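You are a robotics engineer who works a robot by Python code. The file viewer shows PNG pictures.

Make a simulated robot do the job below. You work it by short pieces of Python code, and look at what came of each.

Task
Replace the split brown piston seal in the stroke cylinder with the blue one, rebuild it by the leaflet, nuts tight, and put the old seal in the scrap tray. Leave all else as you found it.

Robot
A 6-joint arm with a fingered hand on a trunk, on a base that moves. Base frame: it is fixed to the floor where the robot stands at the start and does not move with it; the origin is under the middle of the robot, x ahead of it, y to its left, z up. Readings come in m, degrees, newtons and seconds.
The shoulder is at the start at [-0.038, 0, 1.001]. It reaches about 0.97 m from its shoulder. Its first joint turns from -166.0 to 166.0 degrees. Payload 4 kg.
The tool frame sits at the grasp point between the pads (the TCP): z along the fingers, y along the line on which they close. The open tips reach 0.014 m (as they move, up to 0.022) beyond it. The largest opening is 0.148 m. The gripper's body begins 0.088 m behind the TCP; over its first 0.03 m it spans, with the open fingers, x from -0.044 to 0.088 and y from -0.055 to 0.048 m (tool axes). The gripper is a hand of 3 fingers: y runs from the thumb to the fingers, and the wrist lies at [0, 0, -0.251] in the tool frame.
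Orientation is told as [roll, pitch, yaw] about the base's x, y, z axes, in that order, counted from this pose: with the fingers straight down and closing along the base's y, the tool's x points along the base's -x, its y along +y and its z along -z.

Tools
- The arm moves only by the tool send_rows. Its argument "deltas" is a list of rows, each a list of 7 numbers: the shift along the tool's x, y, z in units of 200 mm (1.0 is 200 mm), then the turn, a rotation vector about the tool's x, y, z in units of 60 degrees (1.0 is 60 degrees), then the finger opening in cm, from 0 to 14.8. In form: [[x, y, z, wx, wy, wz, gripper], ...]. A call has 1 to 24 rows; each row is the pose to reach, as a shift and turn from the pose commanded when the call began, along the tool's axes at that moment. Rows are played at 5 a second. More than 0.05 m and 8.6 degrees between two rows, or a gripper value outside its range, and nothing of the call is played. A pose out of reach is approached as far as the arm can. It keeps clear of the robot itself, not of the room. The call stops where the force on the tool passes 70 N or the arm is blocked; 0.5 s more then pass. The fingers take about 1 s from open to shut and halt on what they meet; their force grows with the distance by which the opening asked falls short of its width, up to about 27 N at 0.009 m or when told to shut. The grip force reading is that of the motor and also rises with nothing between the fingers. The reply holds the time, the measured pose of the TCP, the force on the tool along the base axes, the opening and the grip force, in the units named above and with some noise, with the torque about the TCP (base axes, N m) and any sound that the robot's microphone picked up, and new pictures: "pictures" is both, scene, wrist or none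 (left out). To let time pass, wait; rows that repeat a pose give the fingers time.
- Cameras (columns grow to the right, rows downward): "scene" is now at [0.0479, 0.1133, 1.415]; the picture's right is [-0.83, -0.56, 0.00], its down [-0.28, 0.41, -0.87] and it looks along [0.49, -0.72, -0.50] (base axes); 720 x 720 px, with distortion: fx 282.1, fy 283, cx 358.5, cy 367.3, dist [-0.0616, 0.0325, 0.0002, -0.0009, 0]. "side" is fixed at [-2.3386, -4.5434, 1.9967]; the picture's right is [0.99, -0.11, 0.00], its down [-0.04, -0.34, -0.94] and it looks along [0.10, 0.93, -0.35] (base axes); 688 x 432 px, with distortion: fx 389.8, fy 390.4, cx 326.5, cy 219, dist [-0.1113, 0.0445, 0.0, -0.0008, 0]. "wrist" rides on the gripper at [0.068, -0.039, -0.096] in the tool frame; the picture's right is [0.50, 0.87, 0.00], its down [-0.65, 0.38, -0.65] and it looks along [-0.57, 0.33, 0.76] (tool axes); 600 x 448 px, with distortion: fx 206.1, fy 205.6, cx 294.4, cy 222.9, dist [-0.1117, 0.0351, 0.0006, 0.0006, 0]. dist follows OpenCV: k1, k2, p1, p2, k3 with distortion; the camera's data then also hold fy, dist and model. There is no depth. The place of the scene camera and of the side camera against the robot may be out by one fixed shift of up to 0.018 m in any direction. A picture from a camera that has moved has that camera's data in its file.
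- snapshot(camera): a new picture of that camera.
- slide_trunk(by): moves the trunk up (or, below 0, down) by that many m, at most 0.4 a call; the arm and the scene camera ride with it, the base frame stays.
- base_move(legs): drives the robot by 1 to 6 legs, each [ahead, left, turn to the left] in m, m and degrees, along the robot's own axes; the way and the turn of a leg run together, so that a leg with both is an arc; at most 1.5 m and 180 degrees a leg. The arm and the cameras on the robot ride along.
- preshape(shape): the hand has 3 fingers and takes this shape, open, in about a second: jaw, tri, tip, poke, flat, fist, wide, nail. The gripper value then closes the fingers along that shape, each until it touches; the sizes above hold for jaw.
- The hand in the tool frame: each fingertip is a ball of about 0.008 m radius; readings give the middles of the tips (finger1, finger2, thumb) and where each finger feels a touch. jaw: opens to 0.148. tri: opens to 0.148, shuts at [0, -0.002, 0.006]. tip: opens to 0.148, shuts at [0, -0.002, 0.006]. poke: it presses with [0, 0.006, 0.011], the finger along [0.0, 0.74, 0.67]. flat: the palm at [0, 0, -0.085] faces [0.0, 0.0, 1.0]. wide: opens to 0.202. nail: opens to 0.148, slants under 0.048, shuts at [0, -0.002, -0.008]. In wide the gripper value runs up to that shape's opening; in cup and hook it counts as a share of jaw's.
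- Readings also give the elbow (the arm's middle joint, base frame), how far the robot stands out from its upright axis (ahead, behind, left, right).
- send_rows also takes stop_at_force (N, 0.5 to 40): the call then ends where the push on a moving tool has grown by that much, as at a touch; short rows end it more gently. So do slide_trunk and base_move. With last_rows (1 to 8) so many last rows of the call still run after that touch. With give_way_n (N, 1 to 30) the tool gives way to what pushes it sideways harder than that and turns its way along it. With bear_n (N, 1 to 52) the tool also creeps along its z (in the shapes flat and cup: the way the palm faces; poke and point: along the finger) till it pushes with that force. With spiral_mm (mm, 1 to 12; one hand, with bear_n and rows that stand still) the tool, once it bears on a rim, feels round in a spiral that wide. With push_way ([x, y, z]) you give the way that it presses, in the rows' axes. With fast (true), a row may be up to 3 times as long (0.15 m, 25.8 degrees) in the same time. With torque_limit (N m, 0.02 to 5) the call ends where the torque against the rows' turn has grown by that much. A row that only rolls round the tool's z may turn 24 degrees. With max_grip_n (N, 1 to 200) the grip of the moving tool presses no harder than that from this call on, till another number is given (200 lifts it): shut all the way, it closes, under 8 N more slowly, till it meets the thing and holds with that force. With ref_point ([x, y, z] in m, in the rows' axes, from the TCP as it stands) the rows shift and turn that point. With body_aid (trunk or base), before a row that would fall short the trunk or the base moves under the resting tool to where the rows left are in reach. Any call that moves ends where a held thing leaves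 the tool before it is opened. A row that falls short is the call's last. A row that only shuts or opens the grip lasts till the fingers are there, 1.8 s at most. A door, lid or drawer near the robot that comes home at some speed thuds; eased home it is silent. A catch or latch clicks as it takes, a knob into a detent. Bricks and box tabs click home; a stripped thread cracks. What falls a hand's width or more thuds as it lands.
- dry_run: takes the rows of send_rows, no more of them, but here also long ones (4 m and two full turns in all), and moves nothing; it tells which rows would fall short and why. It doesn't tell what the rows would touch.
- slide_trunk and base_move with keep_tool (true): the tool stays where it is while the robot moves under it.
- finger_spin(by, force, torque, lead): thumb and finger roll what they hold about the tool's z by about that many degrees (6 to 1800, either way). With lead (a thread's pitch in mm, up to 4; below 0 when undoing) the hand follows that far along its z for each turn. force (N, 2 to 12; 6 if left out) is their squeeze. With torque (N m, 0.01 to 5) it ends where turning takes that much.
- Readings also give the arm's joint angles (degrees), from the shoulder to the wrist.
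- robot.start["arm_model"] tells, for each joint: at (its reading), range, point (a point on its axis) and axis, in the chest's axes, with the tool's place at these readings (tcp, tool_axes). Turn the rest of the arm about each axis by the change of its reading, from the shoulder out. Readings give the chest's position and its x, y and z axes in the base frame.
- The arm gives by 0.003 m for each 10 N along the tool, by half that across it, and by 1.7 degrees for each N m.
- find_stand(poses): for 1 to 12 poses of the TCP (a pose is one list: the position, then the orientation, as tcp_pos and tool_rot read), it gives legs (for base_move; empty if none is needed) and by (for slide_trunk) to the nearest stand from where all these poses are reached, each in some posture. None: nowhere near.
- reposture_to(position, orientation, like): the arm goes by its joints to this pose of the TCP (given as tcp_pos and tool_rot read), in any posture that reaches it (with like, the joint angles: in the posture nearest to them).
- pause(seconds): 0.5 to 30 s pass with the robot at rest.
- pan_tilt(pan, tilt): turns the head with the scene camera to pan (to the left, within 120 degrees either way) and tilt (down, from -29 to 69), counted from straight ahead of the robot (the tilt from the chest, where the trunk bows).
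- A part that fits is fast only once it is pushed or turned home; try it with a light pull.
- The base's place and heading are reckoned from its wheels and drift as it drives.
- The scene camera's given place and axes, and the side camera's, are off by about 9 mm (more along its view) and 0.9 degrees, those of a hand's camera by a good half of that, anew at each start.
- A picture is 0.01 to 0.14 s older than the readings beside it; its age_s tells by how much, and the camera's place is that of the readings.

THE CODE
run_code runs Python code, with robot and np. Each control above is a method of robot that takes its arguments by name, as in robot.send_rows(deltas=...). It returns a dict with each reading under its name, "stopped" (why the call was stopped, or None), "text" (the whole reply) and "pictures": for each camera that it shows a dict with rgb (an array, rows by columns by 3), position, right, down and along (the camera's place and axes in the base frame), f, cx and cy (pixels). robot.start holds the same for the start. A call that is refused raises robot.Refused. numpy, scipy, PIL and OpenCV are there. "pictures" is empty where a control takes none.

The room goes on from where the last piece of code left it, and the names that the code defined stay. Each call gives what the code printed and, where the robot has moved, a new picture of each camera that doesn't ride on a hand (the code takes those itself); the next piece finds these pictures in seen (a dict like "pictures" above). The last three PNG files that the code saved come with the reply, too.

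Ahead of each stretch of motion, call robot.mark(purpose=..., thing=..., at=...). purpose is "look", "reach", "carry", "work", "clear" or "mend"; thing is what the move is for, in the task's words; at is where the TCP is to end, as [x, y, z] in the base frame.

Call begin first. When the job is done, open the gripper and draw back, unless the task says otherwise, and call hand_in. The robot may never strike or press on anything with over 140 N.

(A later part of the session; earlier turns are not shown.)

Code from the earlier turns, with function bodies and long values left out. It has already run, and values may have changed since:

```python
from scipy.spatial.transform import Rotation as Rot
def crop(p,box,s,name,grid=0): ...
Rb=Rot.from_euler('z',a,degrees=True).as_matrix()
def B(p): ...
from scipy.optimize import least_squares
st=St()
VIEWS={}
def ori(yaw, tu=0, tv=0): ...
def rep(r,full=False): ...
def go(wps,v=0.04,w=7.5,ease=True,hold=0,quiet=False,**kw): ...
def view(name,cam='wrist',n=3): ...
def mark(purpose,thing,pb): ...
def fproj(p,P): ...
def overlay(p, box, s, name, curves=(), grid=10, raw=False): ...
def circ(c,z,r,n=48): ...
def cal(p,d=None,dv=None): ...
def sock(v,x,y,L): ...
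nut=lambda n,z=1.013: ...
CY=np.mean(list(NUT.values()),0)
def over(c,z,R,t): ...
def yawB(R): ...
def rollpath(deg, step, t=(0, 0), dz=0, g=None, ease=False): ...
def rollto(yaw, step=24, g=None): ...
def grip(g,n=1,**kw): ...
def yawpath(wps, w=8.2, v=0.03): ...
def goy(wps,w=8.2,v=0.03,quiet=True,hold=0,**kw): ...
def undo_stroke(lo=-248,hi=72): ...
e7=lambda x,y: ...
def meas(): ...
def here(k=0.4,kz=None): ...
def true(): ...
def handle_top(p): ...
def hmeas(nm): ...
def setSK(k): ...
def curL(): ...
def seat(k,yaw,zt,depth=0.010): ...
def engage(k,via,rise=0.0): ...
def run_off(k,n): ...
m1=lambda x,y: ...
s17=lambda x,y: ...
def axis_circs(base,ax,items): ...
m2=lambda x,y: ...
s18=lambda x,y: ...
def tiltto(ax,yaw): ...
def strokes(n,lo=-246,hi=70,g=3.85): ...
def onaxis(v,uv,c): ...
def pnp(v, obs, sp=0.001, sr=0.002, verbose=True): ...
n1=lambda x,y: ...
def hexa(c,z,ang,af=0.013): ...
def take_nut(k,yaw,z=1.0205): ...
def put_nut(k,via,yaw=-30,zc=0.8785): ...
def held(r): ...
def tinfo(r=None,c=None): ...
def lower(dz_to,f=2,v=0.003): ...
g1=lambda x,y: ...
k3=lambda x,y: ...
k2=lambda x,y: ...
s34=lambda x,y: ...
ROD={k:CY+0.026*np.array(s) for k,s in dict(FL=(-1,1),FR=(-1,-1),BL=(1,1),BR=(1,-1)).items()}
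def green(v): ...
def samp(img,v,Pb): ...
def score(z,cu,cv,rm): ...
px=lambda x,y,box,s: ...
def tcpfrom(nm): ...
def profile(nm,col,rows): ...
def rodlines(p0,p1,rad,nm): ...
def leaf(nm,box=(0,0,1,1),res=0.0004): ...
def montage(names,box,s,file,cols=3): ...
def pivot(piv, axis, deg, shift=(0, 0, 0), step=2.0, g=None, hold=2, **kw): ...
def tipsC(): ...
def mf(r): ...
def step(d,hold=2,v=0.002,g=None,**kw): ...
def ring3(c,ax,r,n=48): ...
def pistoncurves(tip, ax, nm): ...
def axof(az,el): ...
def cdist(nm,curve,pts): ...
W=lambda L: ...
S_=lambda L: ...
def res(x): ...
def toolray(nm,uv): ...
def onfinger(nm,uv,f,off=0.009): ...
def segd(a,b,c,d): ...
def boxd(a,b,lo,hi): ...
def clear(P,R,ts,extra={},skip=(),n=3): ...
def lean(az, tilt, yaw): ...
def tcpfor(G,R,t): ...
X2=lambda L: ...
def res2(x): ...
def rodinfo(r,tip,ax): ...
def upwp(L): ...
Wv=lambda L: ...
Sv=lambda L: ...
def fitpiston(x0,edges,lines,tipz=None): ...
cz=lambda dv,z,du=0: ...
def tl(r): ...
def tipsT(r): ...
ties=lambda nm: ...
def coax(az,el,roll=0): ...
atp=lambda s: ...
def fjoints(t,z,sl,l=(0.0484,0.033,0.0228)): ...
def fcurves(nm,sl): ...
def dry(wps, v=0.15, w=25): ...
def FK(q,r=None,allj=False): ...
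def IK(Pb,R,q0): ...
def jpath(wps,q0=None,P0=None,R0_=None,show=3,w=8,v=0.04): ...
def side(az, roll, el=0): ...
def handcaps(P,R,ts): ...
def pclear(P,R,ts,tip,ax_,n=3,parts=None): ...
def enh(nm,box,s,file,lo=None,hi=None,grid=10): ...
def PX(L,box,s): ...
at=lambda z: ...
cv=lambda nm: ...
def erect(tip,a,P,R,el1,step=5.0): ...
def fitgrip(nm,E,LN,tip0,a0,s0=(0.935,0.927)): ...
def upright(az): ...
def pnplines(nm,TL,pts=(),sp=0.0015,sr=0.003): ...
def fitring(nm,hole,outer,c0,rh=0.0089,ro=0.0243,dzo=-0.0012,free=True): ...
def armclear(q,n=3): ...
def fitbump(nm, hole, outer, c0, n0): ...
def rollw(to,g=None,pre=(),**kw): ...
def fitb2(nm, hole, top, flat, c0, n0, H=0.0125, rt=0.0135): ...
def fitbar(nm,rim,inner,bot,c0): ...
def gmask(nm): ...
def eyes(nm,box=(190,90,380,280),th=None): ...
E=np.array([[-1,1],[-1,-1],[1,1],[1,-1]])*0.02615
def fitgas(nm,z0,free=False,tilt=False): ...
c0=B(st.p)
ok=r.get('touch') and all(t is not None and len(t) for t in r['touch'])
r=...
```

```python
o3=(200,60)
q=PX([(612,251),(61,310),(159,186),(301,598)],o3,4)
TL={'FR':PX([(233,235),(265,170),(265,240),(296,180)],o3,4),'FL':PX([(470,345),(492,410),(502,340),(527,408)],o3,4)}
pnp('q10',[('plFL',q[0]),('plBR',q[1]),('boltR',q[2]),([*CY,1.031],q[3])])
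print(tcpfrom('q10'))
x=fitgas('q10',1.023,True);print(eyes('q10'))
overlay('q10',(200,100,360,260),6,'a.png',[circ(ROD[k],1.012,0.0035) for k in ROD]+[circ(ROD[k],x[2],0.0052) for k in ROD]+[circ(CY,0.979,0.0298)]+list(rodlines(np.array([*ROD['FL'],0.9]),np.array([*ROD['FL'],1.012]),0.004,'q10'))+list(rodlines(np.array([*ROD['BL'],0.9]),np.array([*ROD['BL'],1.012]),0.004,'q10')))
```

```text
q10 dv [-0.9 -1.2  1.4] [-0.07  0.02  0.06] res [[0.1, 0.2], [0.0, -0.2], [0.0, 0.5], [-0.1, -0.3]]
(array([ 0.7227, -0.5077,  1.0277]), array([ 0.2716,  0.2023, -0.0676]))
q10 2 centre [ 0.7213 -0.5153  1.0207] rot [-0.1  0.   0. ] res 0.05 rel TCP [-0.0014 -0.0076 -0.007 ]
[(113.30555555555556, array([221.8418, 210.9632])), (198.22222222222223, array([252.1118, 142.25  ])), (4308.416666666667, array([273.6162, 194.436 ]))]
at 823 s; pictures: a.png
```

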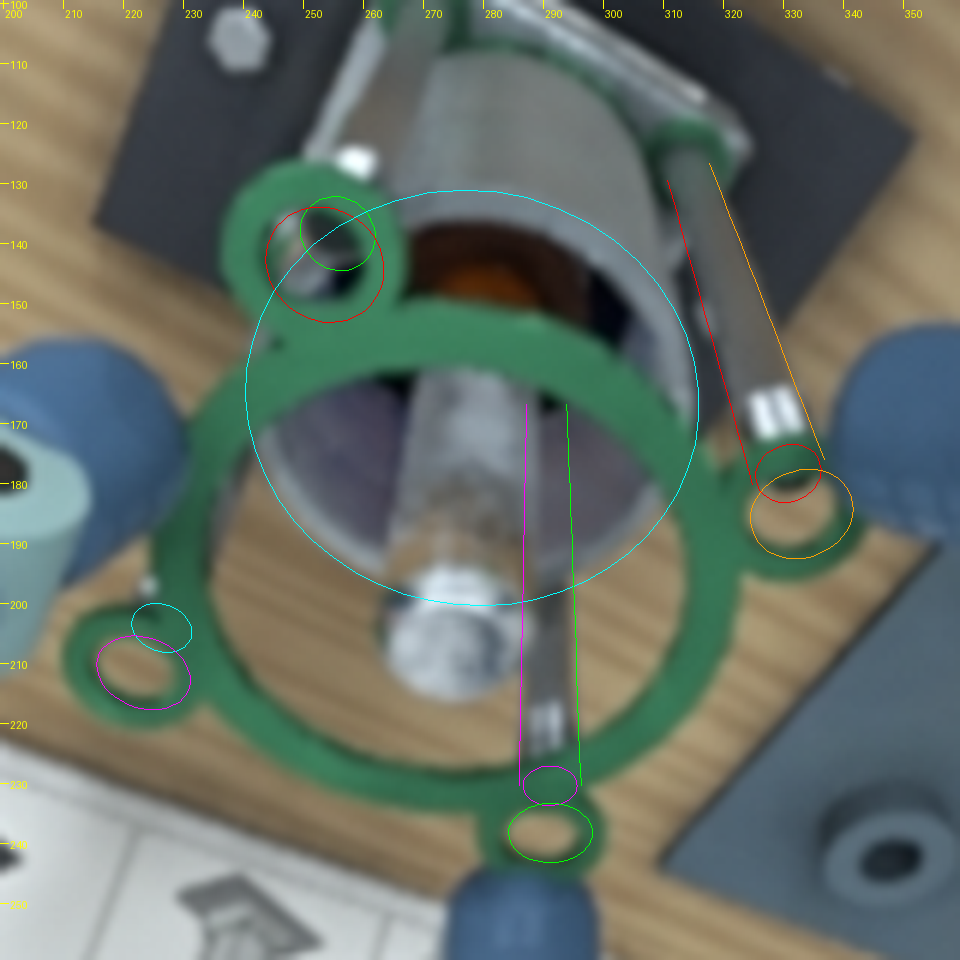

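```python
c0=B(st.p);xy=[c0[0],c0[1]+0.0008]
r=go([([*xy,1.026],None),([*xy,1.010],None)],v=0.002,ease=False,stop_at_force=2,quiet=True);rep(r);true()
view('q11');crop(VIEWS['q11'],(200,100,360,260),5,'a.png',10)
```

```text
t 824.9 tcpB [ 0.721 -0.505  1.011] rotB [ 0.1  0.1 -0.2] F_B [ 1.1 -0.5 -1.1] T_B [-0.01 -0.    0.01] w 0.0725 ff 6.1 stop None
   | touch: [[0.0345, 0.019, 0.0078], [-0.0336, 0.0191, 0.0066], [-0.0004, -0.0394, 0.008]]
   | joints allow a turn about the tool's z of: [260.0, -80.0]
   meas [ 0.7218 -0.5056  1.0115] [ 0.11  0.13 -0.17] cmd [ 0.7222 -0.5047  1.01  ]
at 825 s; pictures: scene, side, a.png
```

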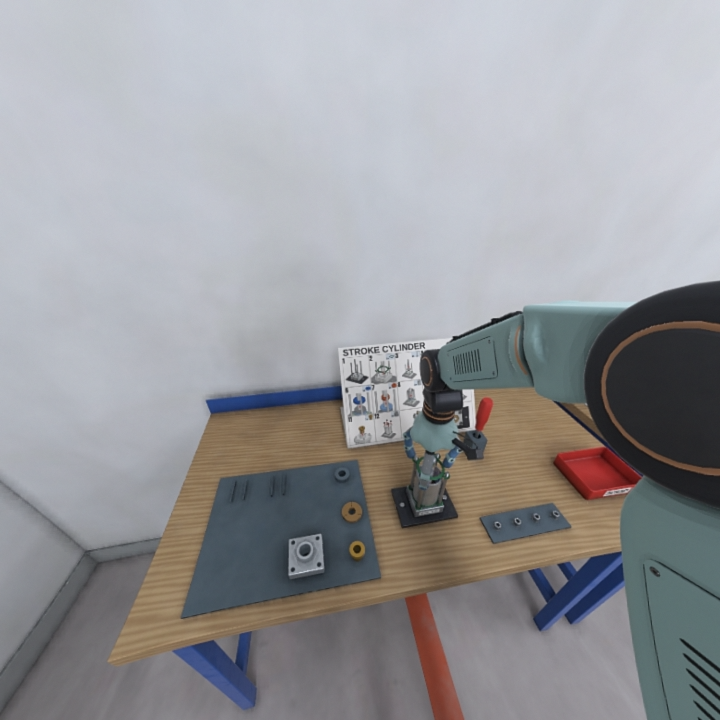

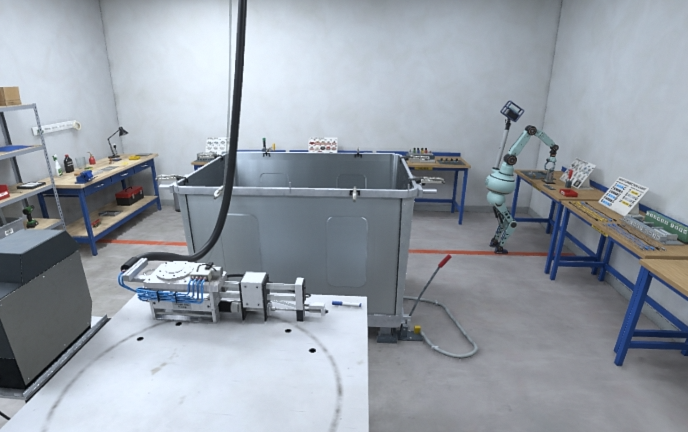

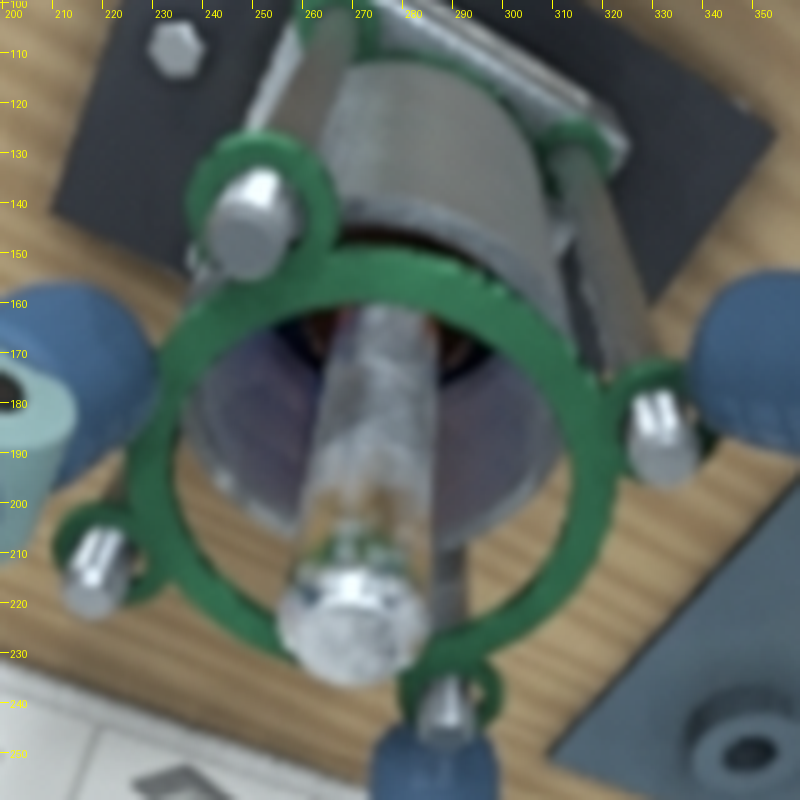

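```python
c0=B(st.p);xy=[c0[0]+0.0003,c0[1]-0.0006]
r=go([([*xy,0.995],None)],v=0.004,ease=False,stop_at_force=3,quiet=True)
if not r['stopped']: r=go([([*xy,0.984],None)],v=0.002,ease=False,stop_at_force=2,quiet=True)
rep(r);true()
view('q12');montage(['G4','q12'],(190,80,370,270),3.7,'a.png',2)
```

```text
t 827.5 tcpB [ 0.7206 -0.5047  0.9927] rotB [ 0.   0.2 -0.2] F_B [-0.7 -0.1  2.9] T_B [-0.03  0.11 -0.01] w 0.0707 ff 5.8 stop stopped in row 4: the force on the tool changed by as much as was asked; the commanded pose now lies on the row's line, as far along as the tool got
   | touch: [[0.0331, 0.0189, 0.0104], [-0.0327, 0.0185, 0.0071], [0.001, -0.0381, 0.0063]]
   | joints allow a turn about the tool's z of: [260.0, -80.0]
   | stopped in row 4: the force on the tool changed by as much as was asked; the commanded pose now lies on the row's line, as far along as the tool got
   meas [ 0.7217 -0.5058  0.9933] [ 0.08  0.26 -0.15] cmd [ 0.7225 -0.5053  0.9927]
at 827 s; pictures: scene, side, a.png
```

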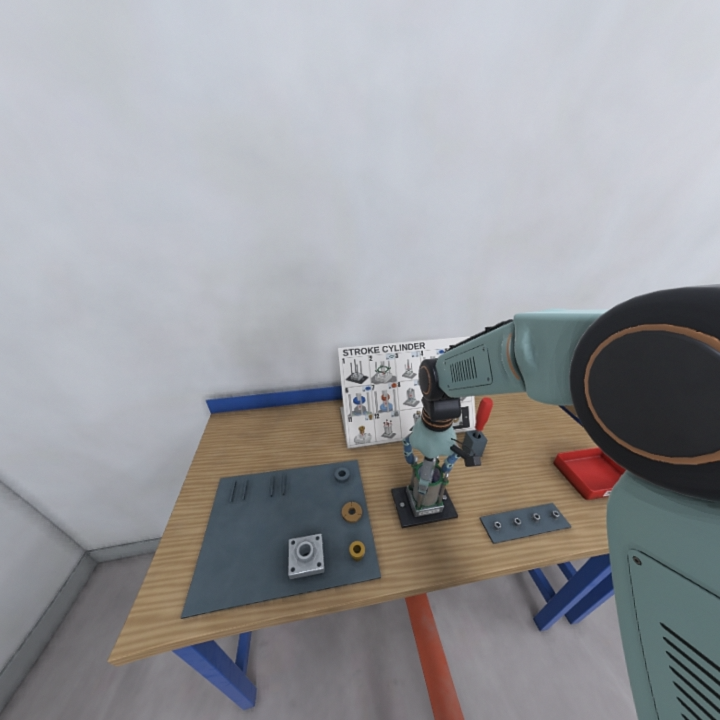

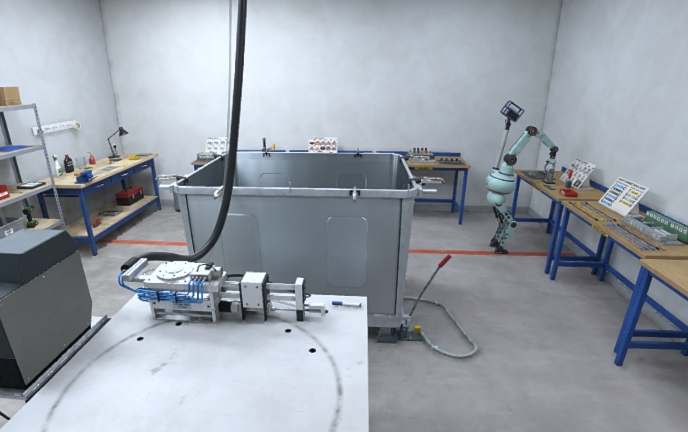

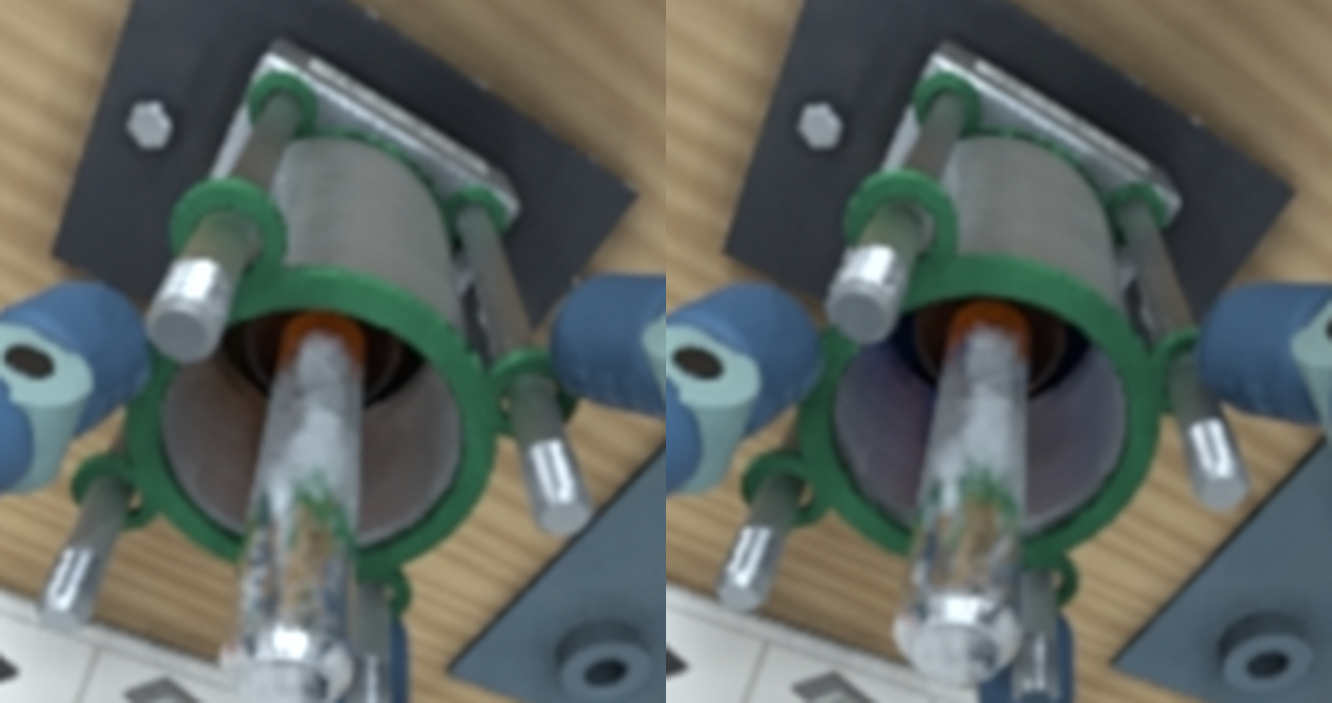

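```python
c0=B(st.p);mark('clear','green gasket',[c0[0],c0[1],1.055])
r=grip(8.5);print(r.get('touch'),r['width'])
view('q13')
r=go([([c0[0],c0[1],1.056],None,8.8)],v=0.025,quiet=True);rep(r)
view('q14');montage(['G3','q13','q14'],(190,80,370,270),2.7,'a.png',3)
view('q14s','scene');crop(VIEWS['q14s'],(380,430,480,530),8,'c.png',10)
montage(['K1','K2','K3','K4'],(170,60,430,300),2.5,'b.png',2)
for n in ['K1','K2','K3','K4']: print(n,B(VIEWS[n]['tcp']),VIEWS[n]['state']['shape'],VIEWS[n]['state']['fingertips'],VIEWS[n]['state'].get('touch'))
```

```text
None 0.0852
t 829.7 tcpB [ 0.7215 -0.5072  1.0557] rotB [ 0.1  0.  -0.2] F_B [-0.1 -0.1  0.5] T_B [ 0.01  0.01 -0.03] w 0.0869 ff 0.1 stop None
   | joints allow a turn about the tool's z of: [260.0, -80.0]
K1 [ 0.7201 -0.512   1.0474] nail [[0.0267, 0.0161, -0.0074], [-0.0275, 0.0153, -0.0073], [-0.0002, -0.0306, -0.0081]] None
K2 [ 0.7209 -0.5125  1.0037] nail [[0.0405, 0.0224, 0.0031], [-0.0392, 0.0209, 0.0011], [0.0, -0.0353, -0.0048]] [None, None, [0.0004, -0.0362, 0.0045]]
K3 [ 0.7199 -0.5128  1.0666] nail [[0.0188, 0.0096, -0.0103], [-0.018, 0.0112, -0.0099], [-0.0003, -0.023, -0.009]] [[0.0144, 0.0074, -0.009], [-0.0136, 0.008, -0.0056], [-0.0004, -0.0168, -0.0072]]
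K4 [ 0.6404 -0.226   0.8933] nail [[0.0275, 0.0151, -0.0089], [-0.0255, 0.015, -0.0074], [-0.0001, -0.0305, -0.008]] None
at 830 s; pictures: scene, side, a.png, c.png, b.png
```

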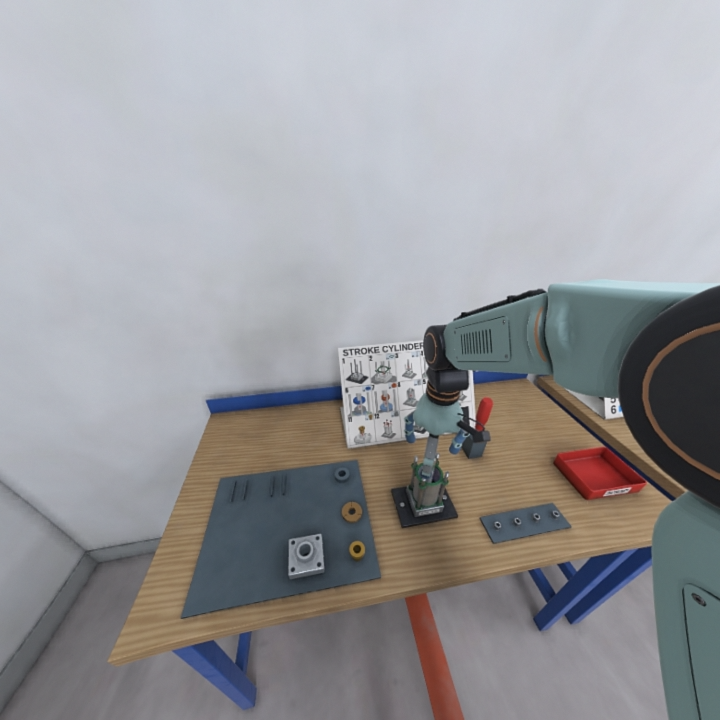

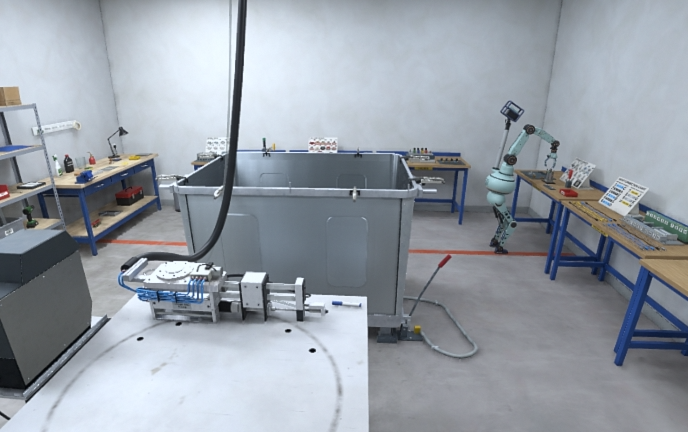

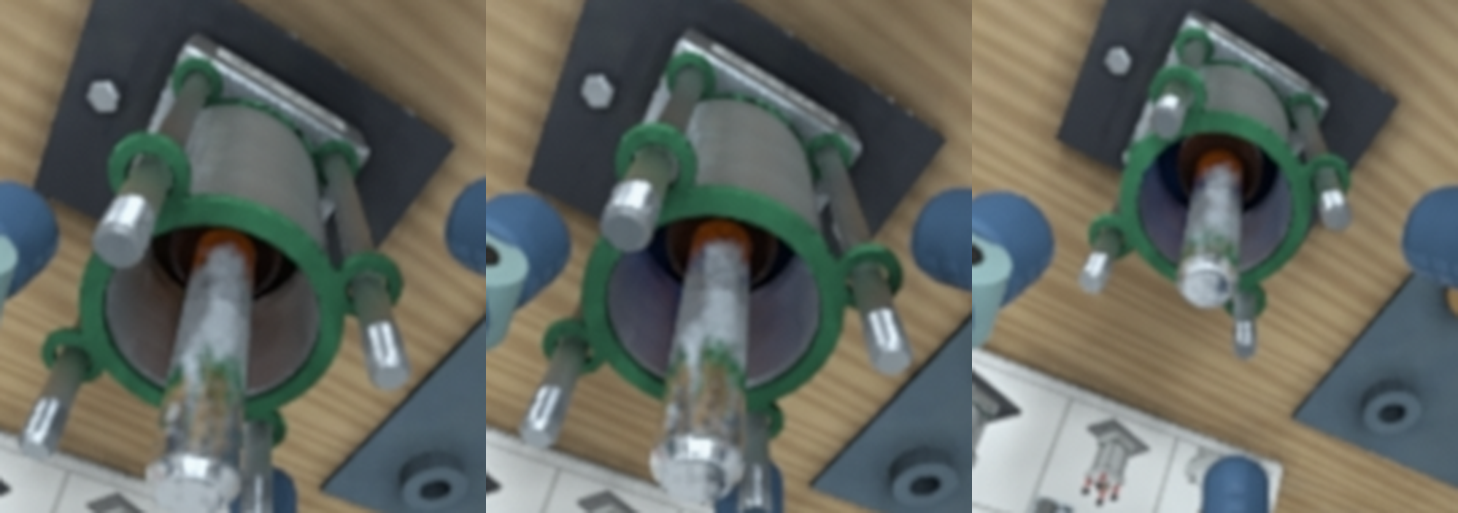

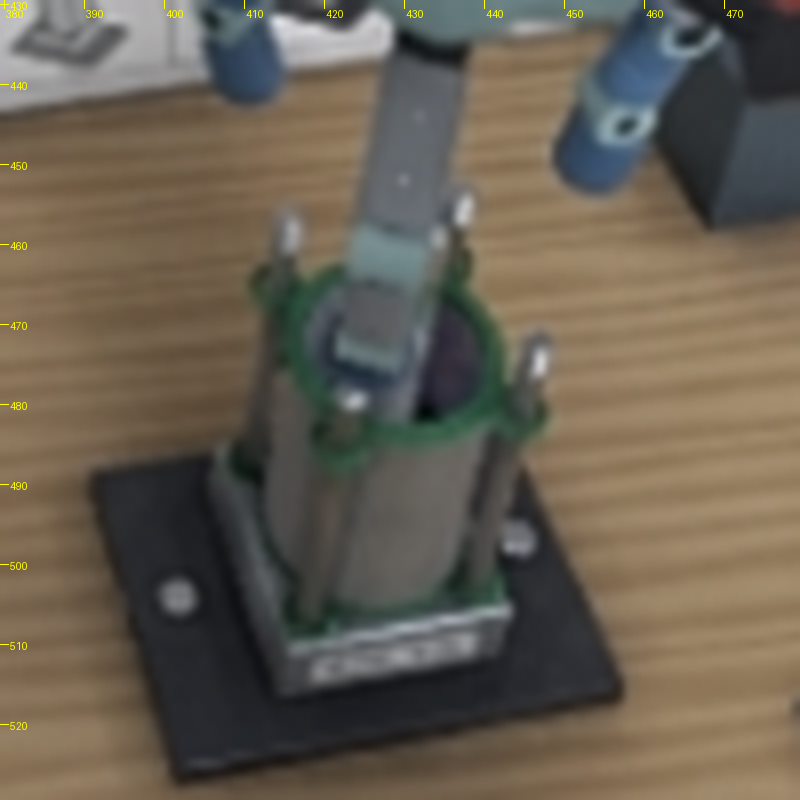

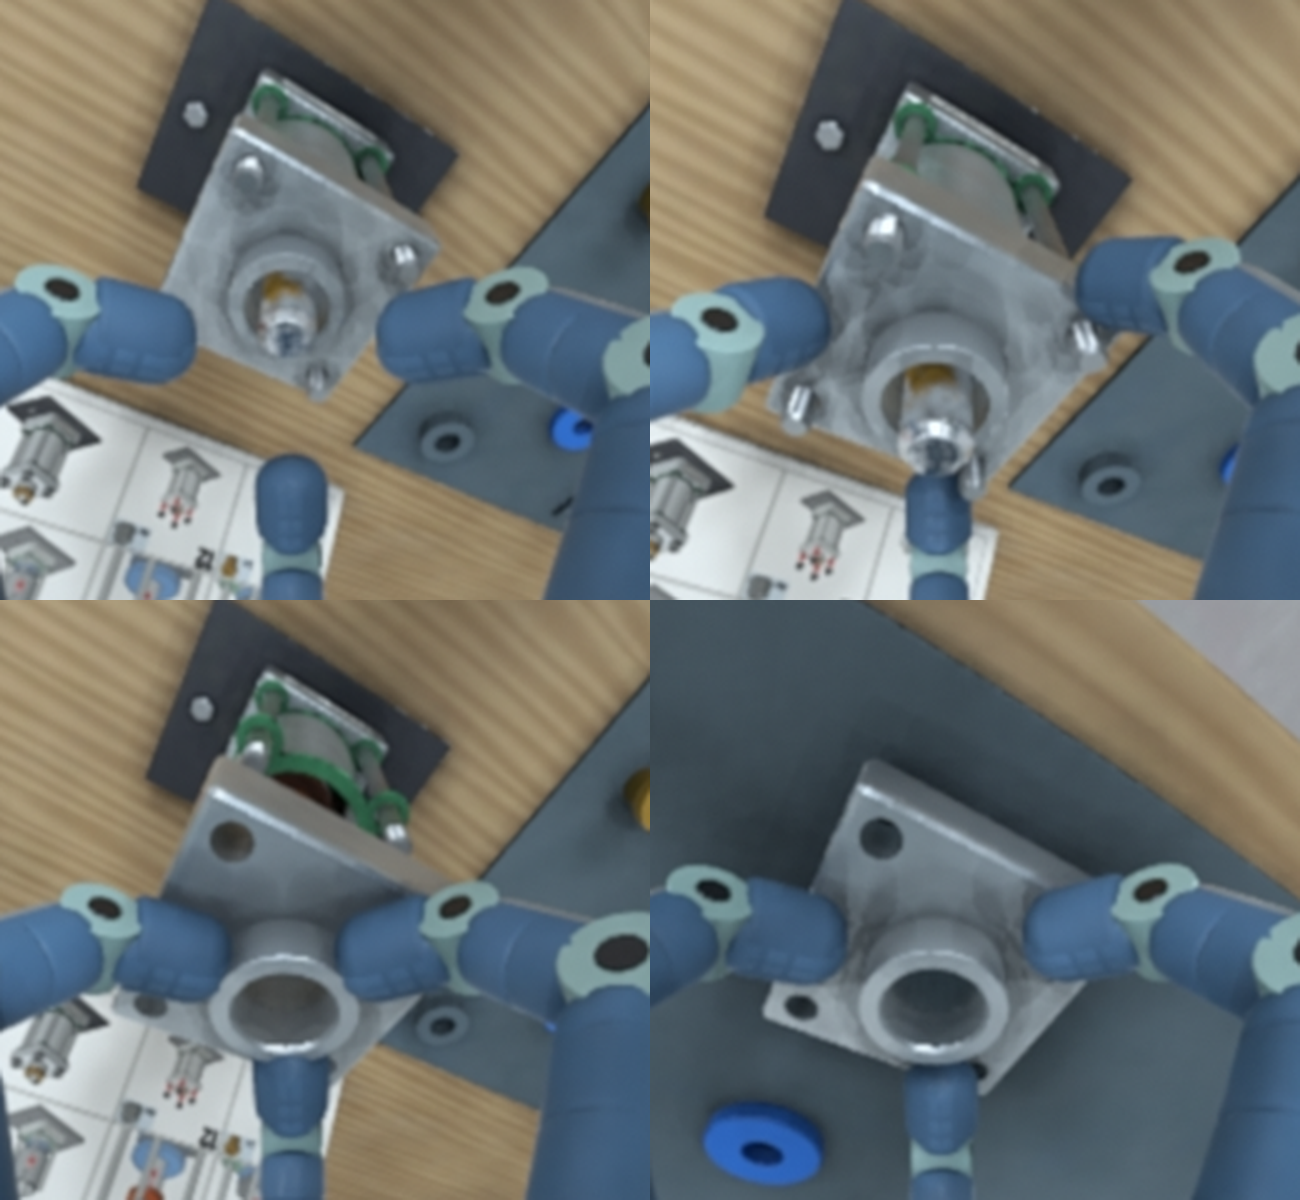

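```python
mark('reach','cap',[0.6412,-0.226,0.8944])
r=robot.preshape(shape='nail');st.r=r;st.g=14.8;SHP='nail'
r=go([([0.70,-0.42,1.05],None,9.0),([0.648,-0.25,0.97],None,4.7),([0.6402,-0.2255,0.925],None,4.7)],v=0.04,quiet=True);rep(r,True);true()
view('r0');crop(VIEWS['r0'],(200,90,400,290),4.5,'a.png',10);crop(VIEWS['K4'],(200,90,400,290),4.5,'b.png',10)
```

```text
t 833.2 tcpB [ 0.6395 -0.2235  0.9244] rotB [ 0.   0.1 -0.2] F_B [-0.1  0.5 -0.8] T_B [ 0.03 -0.06 -0.02] w 0.0474 ff 0.0 stop None
   | fingertips: [[0.0264, 0.0154, -0.0093], [-0.0271, 0.0159, -0.0072], [0.0006, -0.0323, -0.0056]]
   | joint angles: [-36.5, 24.6, 0.0, 107.8, -7.3, 41.2, -48.5]
   | joints allow a turn about the tool's z of: [220.0, -120.0]
   meas [ 0.6404 -0.2239  0.9256] [ 0.08  0.09 -0.16] cmd [ 0.6402 -0.2255  0.925 ]
at 833 s; pictures: scene, side, a.png, b.png
```

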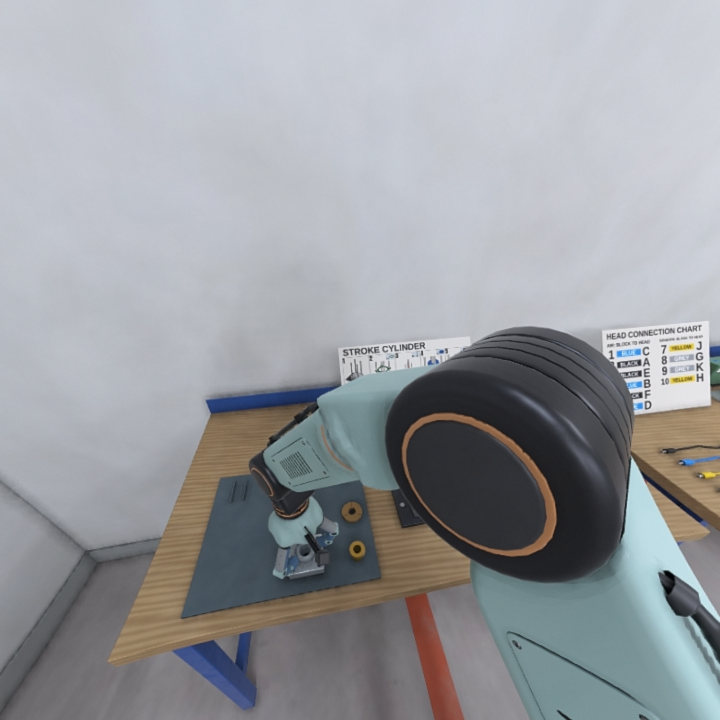

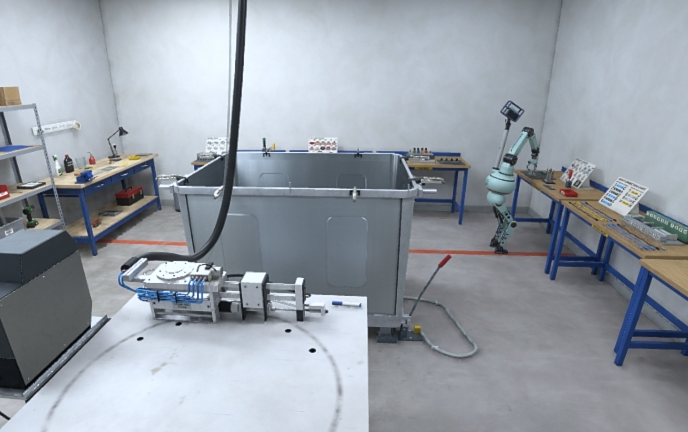

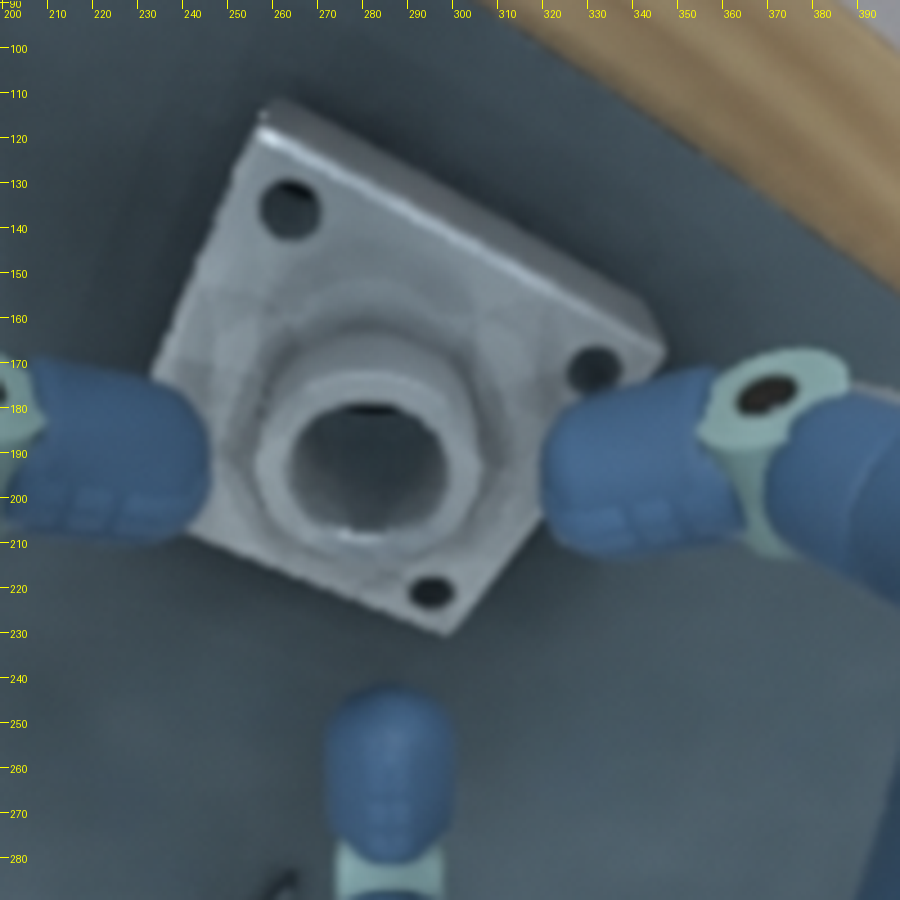

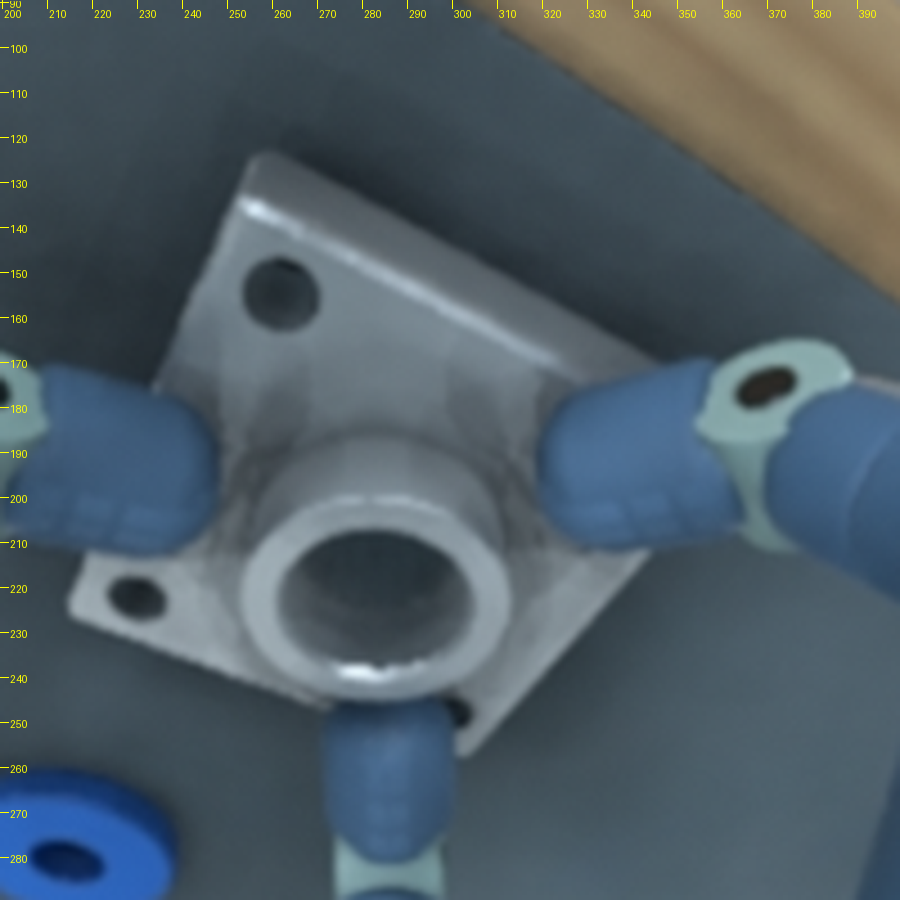

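```python
EK={'FL':0,'FR':1,'BL':2,'BR':3}
def fitcap(nm,obs,z0,tilt=False,boss=None):
    P=tcpfrom(nm)[0]
    def pts(x):
        Q=Rot.from_euler('zxy',x[3:6]).as_matrix();return np.r_[np.c_[E,np.zeros(4)],[[0,0,0.0138]]]@Q.T+x[:3]
    def f(x):
        p=pts(x);uv=fproj(cal(nm),p@Rb.T);o=[uv[EK[k]]-e for k,e in obs.items()]
        if boss is not None:
            a=Rot.from_euler('zxy',x[3:6]).as_matrix()[:,2];o.append(cdist(nm,ring3(p[4],a,x[6],90),boss))
        return np.r_[np.concatenate(o),(x[2]-z0)/0.01,x[4:6]/(0.1 if tilt else 0.001),(x[6]-0.0125)/0.002]
    s=least_squares(f,[P[0],P[1],z0,1e-3,1e-3,1e-3,0.0125],x_scale=[.001]*3+[.01]*3+[.001])
    print(nm,'centre',s.x[:3],'rot',np.degrees(s.x[3:6]).round(1),'rb',s.x[6].round(4),'res',np.abs(s.fun).mean().round(2),'rel TCP',s.x[:3]-P,'TCP',P);return s.x
o3=(200,90)
a=PX([(290,210),(594,370),(431,592)],o3,4.5);x=fitcap('r0',{'FR':a[0],'FL':a[1],'BL':a[2]},0.894,boss=PX([(290,468),(370,402),(448,468)],o3,4.5))
a=PX([(281,295),(138,598)],o3,4.5);x=fitcap('K4',{'FR':a[0],'BR':a[1]},0.894,boss=PX([(277,600),(375,528),(474,600)],o3,4.5))
```

```text
r0 centre [ 0.641  -0.2259  0.8941] rot [ 0.6 -0.  -0. ] rb 0.0121 res 0.1 rel TCP [ 0.0007 -0.002  -0.0318] TCP [ 0.6403 -0.2239  0.9259]
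K4 centre [ 0.6406 -0.2258  0.8939] rot [ 0.6 -0.   0. ] rb 0.0125 res 0.02 rel TCP [-0.0003 -0.0003 -0.0007] TCP [ 0.6409 -0.2255  0.8946]
at 833 s; pictures: none, as the robot has not moved
```

```python
r=go([([0.6408,-0.2268,0.902],None,4.6)],v=0.012,quiet=True)
r=go([([0.6408,-0.2268,0.8935],None,4.6)],v=0.003,ease=False,stop_at_force=3,quiet=True);rep(r,True);true()
r=grip(0,max_grip_n=16);rep(r,True);true()
view('r1');montage(['K3','r1'],(200,90,400,290),3.5,'a.png',2)
```

```text
t 835.2 tcpB [ 0.6407 -0.226   0.8935] rotB [ 0.1  0.1 -0.2] F_B [-0.8  0.6  0.5] T_B [ 0.01 -0.02  0.02] w 0.0486 ff 0.0 stop None
   | fingertips: [[0.0273, 0.0162, -0.0086], [-0.0271, 0.0159, -0.0072], [-0.0004, -0.0311, -0.0081]]
   | joint angles: [-35.8, 28.0, 0.0, 108.4, -7.7, 37.2, -48.6]
   | joints allow a turn about the tool's z of: [220.0, -120.0]
   meas [ 0.6423 -0.2265  0.8945] [ 0.09  0.11 -0.14] cmd [ 0.6408 -0.2268  0.8935]
t 836.5 tcpB [ 0.6405 -0.2259  0.8931] rotB [ 0.   0.1 -0.2] F_B [-0.3 -0.1 -0.3] T_B [ 0.02  0.04 -0.01] w 0.0297 ff 11.0 stop None
   | mean force: [0.0, 0.27, 0.15]
   | fingertips: [[0.0206, 0.0108, -0.0085], [-0.0185, 0.0097, -0.0083], [0.0001, -0.0234, -0.0088]]
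   | touch: [[0.0156, 0.0084, -0.0089], [-0.0131, 0.007, -0.0093], [0.0001, -0.0169, -0.0096]]
   | joint angles: [-35.8, 28.0, 0.0, 108.4, -7.7, 37.1, -48.6]
   | joints allow a turn about the tool's z of: [220.0, -120.0]
   meas [ 0.6421 -0.2264  0.894 ] [ 0.03  0.12 -0.14] cmd [ 0.6408 -0.2268  0.8935]
at 837 s; pictures: scene, side, a.png
```

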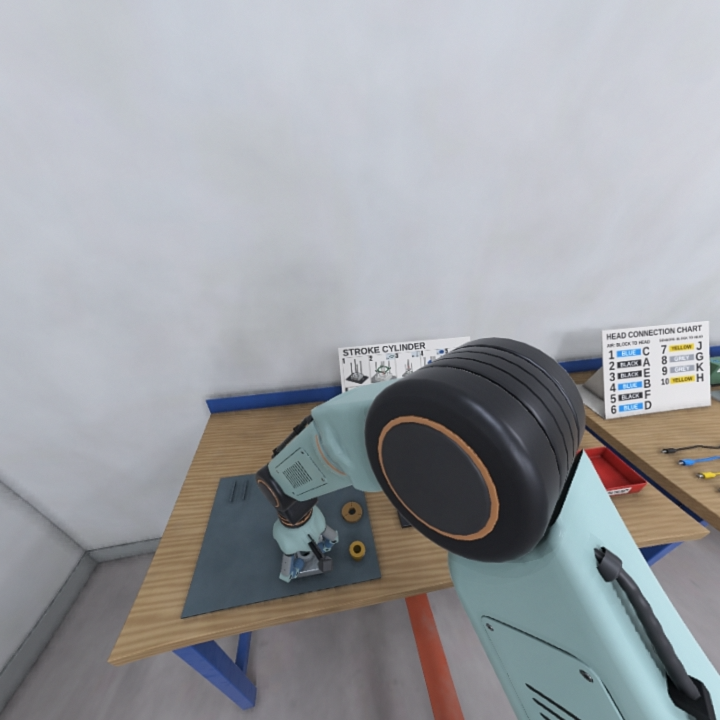

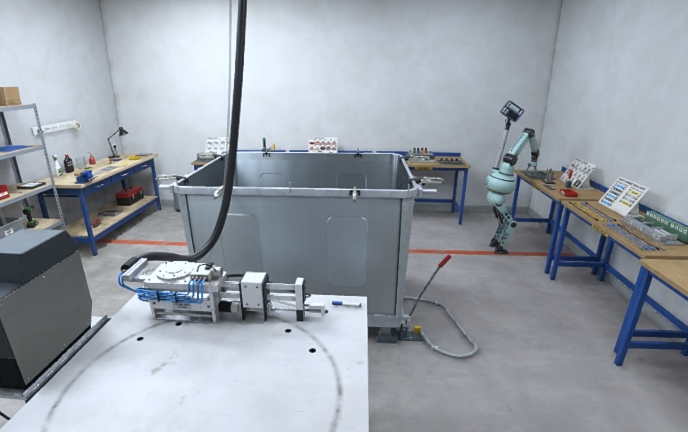

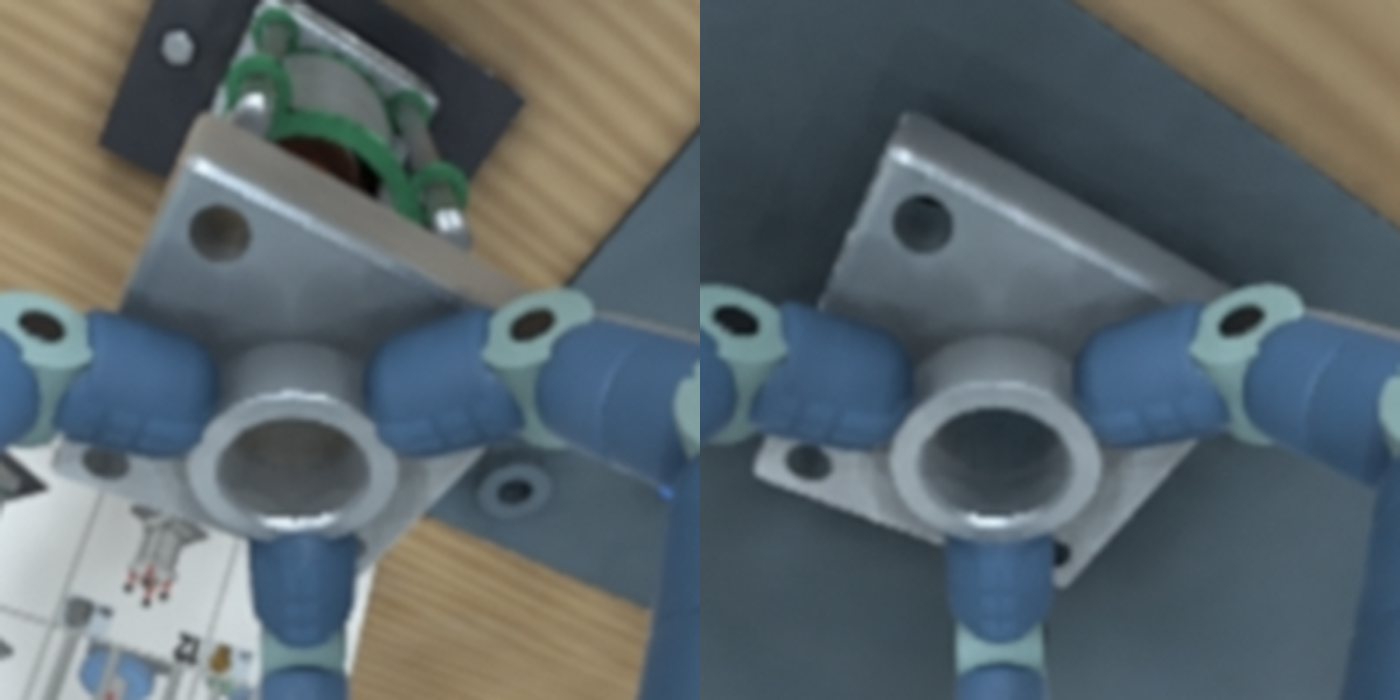

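```python
c0=B(st.p);mark('carry','cap',[0.7218,-0.5138,1.003])
r=go([(c0+[0,0,0.015],None,0)],v=0.006,ease=False,quiet=True);rep(r,True)
ok=r.get('touch') and all(t is not None and len(t) for t in r['touch']) and not r['stopped']
if ok:
    r=go([([0.65,-0.25,0.98],None),([0.695,-0.41,1.08],ori(-0.6)),([0.7212,-0.510,1.082],None),([0.7215,-0.5132,1.066],None)],v=0.03,quiet=True,hold=1);rep(r,True);true()
view('r2');crop(VIEWS['r2'],(200,60,400,290),4,'a.png',10)
```

```text
t 837.6 tcpB [ 0.6413 -0.2253  0.9088] rotB [ 0.1  0.1 -0.2] F_B [-0.5  0.2 -2.4] T_B [ 0.03  0.02 -0.02] w 0.0284 ff 16.3 stop None
   | fingertips: [[0.0195, 0.0108, -0.0083], [-0.0185, 0.0097, -0.0083], [0.0004, -0.0221, -0.0096]]
   | touch: [[0.013, 0.0075, -0.0083], [-0.0144, 0.007, -0.0082], [-0.0001, -0.0172, -0.0081]]
   | joint angles: [-36.0, 26.3, 0.0, 108.2, -7.5, 39.0, -48.8]
   | joints allow a turn about the tool's z of: [220.0, -120.0]
t 840.8 tcpB [ 0.7191 -0.5154  1.0652] rotB [ 0.4  0.  -0.7] F_B [ 0.3 -0.1 -3.1] T_B [ 0.02  0.01 -0.03] w 0.0283 ff 16.0 stop None
   | fingertips: [[0.0195, 0.0108, -0.0083], [-0.0185, 0.0097, -0.0083], [0.0004, -0.0221, -0.0096]]
   | touch: [[0.0142, 0.0078, -0.0078], [-0.014, 0.0066, -0.0076], [0.0006, -0.0162, -0.0079]]
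   | joint angles: [1.6, 10.2, 0.0, 101.4, 0.7, 60.2, -91.7]
   | joints allow a turn about the tool's z of: [260.0, -80.0]
   meas [ 0.7199 -0.5161  1.0659] [ 0.39  0.05 -0.61] cmd [ 0.7215 -0.5132  1.066 ]
at 841 s; pictures: scene, side, a.png
```

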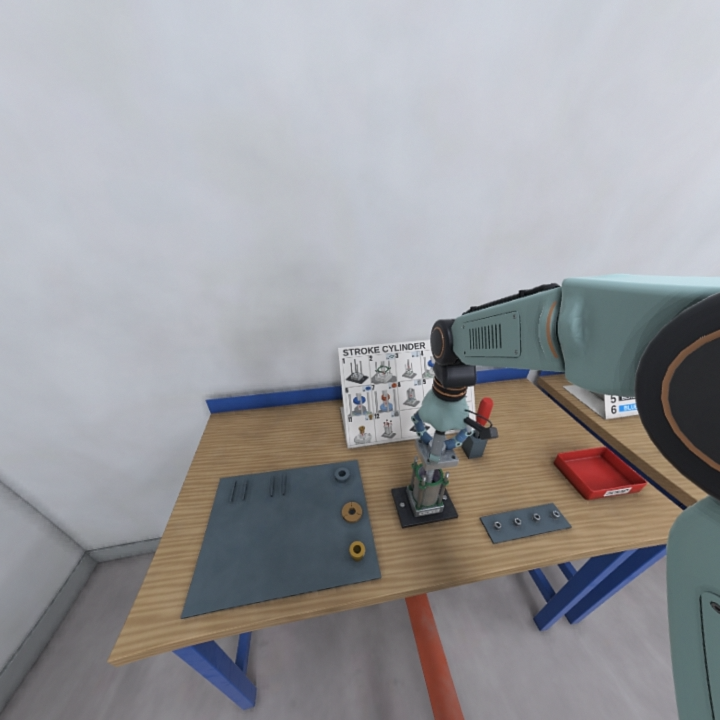

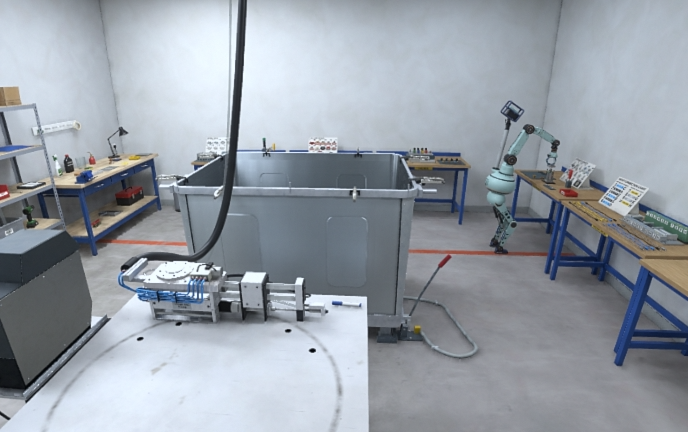

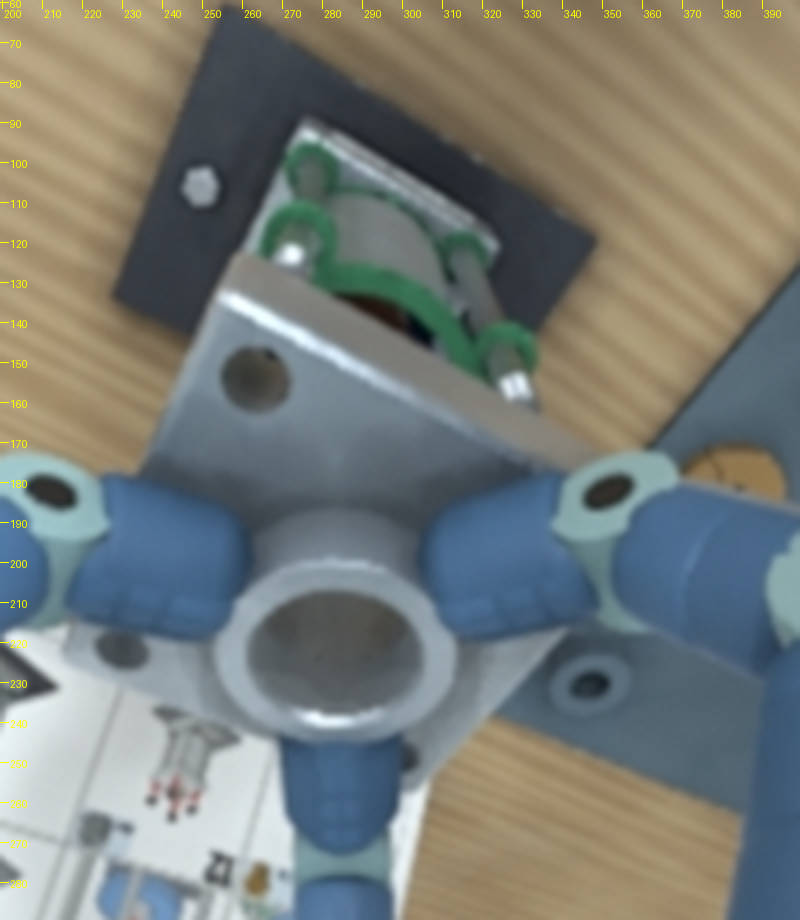

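```python
o3=(200,60)
q=PX([(598,238),(111,296),(200,187),(224,1)],o3,4)
pnp('r2',[('plFL',q[0]),('plBR',q[1]),('boltR',q[2]),('plFR',q[3])])
a=PX([(255,379),(122,650)],o3,4);x=fitcap('r2',{'FR':a[0],'BR':a[1]},1.065,boss=PX([(247,655),(335,589),(423,655),(280,606),(392,605)],o3,4),tilt=True)
x=fitcap('r2',{'FR':a[0],'BR':a[1]},1.065,boss=PX([(247,655),(335,589),(423,655),(280,606),(392,605)],o3,4))
Q=Rot.from_euler('zxy',x[3:6]).as_matrix()
sq=np.array([[-1,1,0],[-1,-1,0],[1,-1,0],[1,1,0],[-1,1,0]])*0.0355
overlay('r2',(210,90,360,270),5.5,'a.png',[sq@Q.T+x[:3],(sq+[0,0,-0.021])@Q.T+x[:3],circ(ROD['FR'],1.012,0.004),circ(ROD['FL'],1.012,0.004),circ(ROD['FL'],0.982,0.0085),circ(ROD['FR'],0.982,0.0085)])
```

```text
r2 dv [ 0.4 -0.1 -0. ] [0.01 0.   0.06] res [[-0.0, 0.5], [0.1, -0.3], [0.2, 0.1], [-0.3, -0.1]]
r2 centre [ 0.7184 -0.5163  1.0659] rot [-0.7  0.4  0.3] rb 0.0124 res 0.14 rel TCP [-0.0011 -0.0003  0.0002] TCP [ 0.7195 -0.516   1.0657]
r2 centre [ 0.7186 -0.5163  1.0655] rot [-0.8  0.  -0. ] rb 0.0124 res 0.14 rel TCP [-0.0009 -0.0003 -0.0002] TCP [ 0.7195 -0.516   1.0657]
at 841 s; pictures: a.png
```

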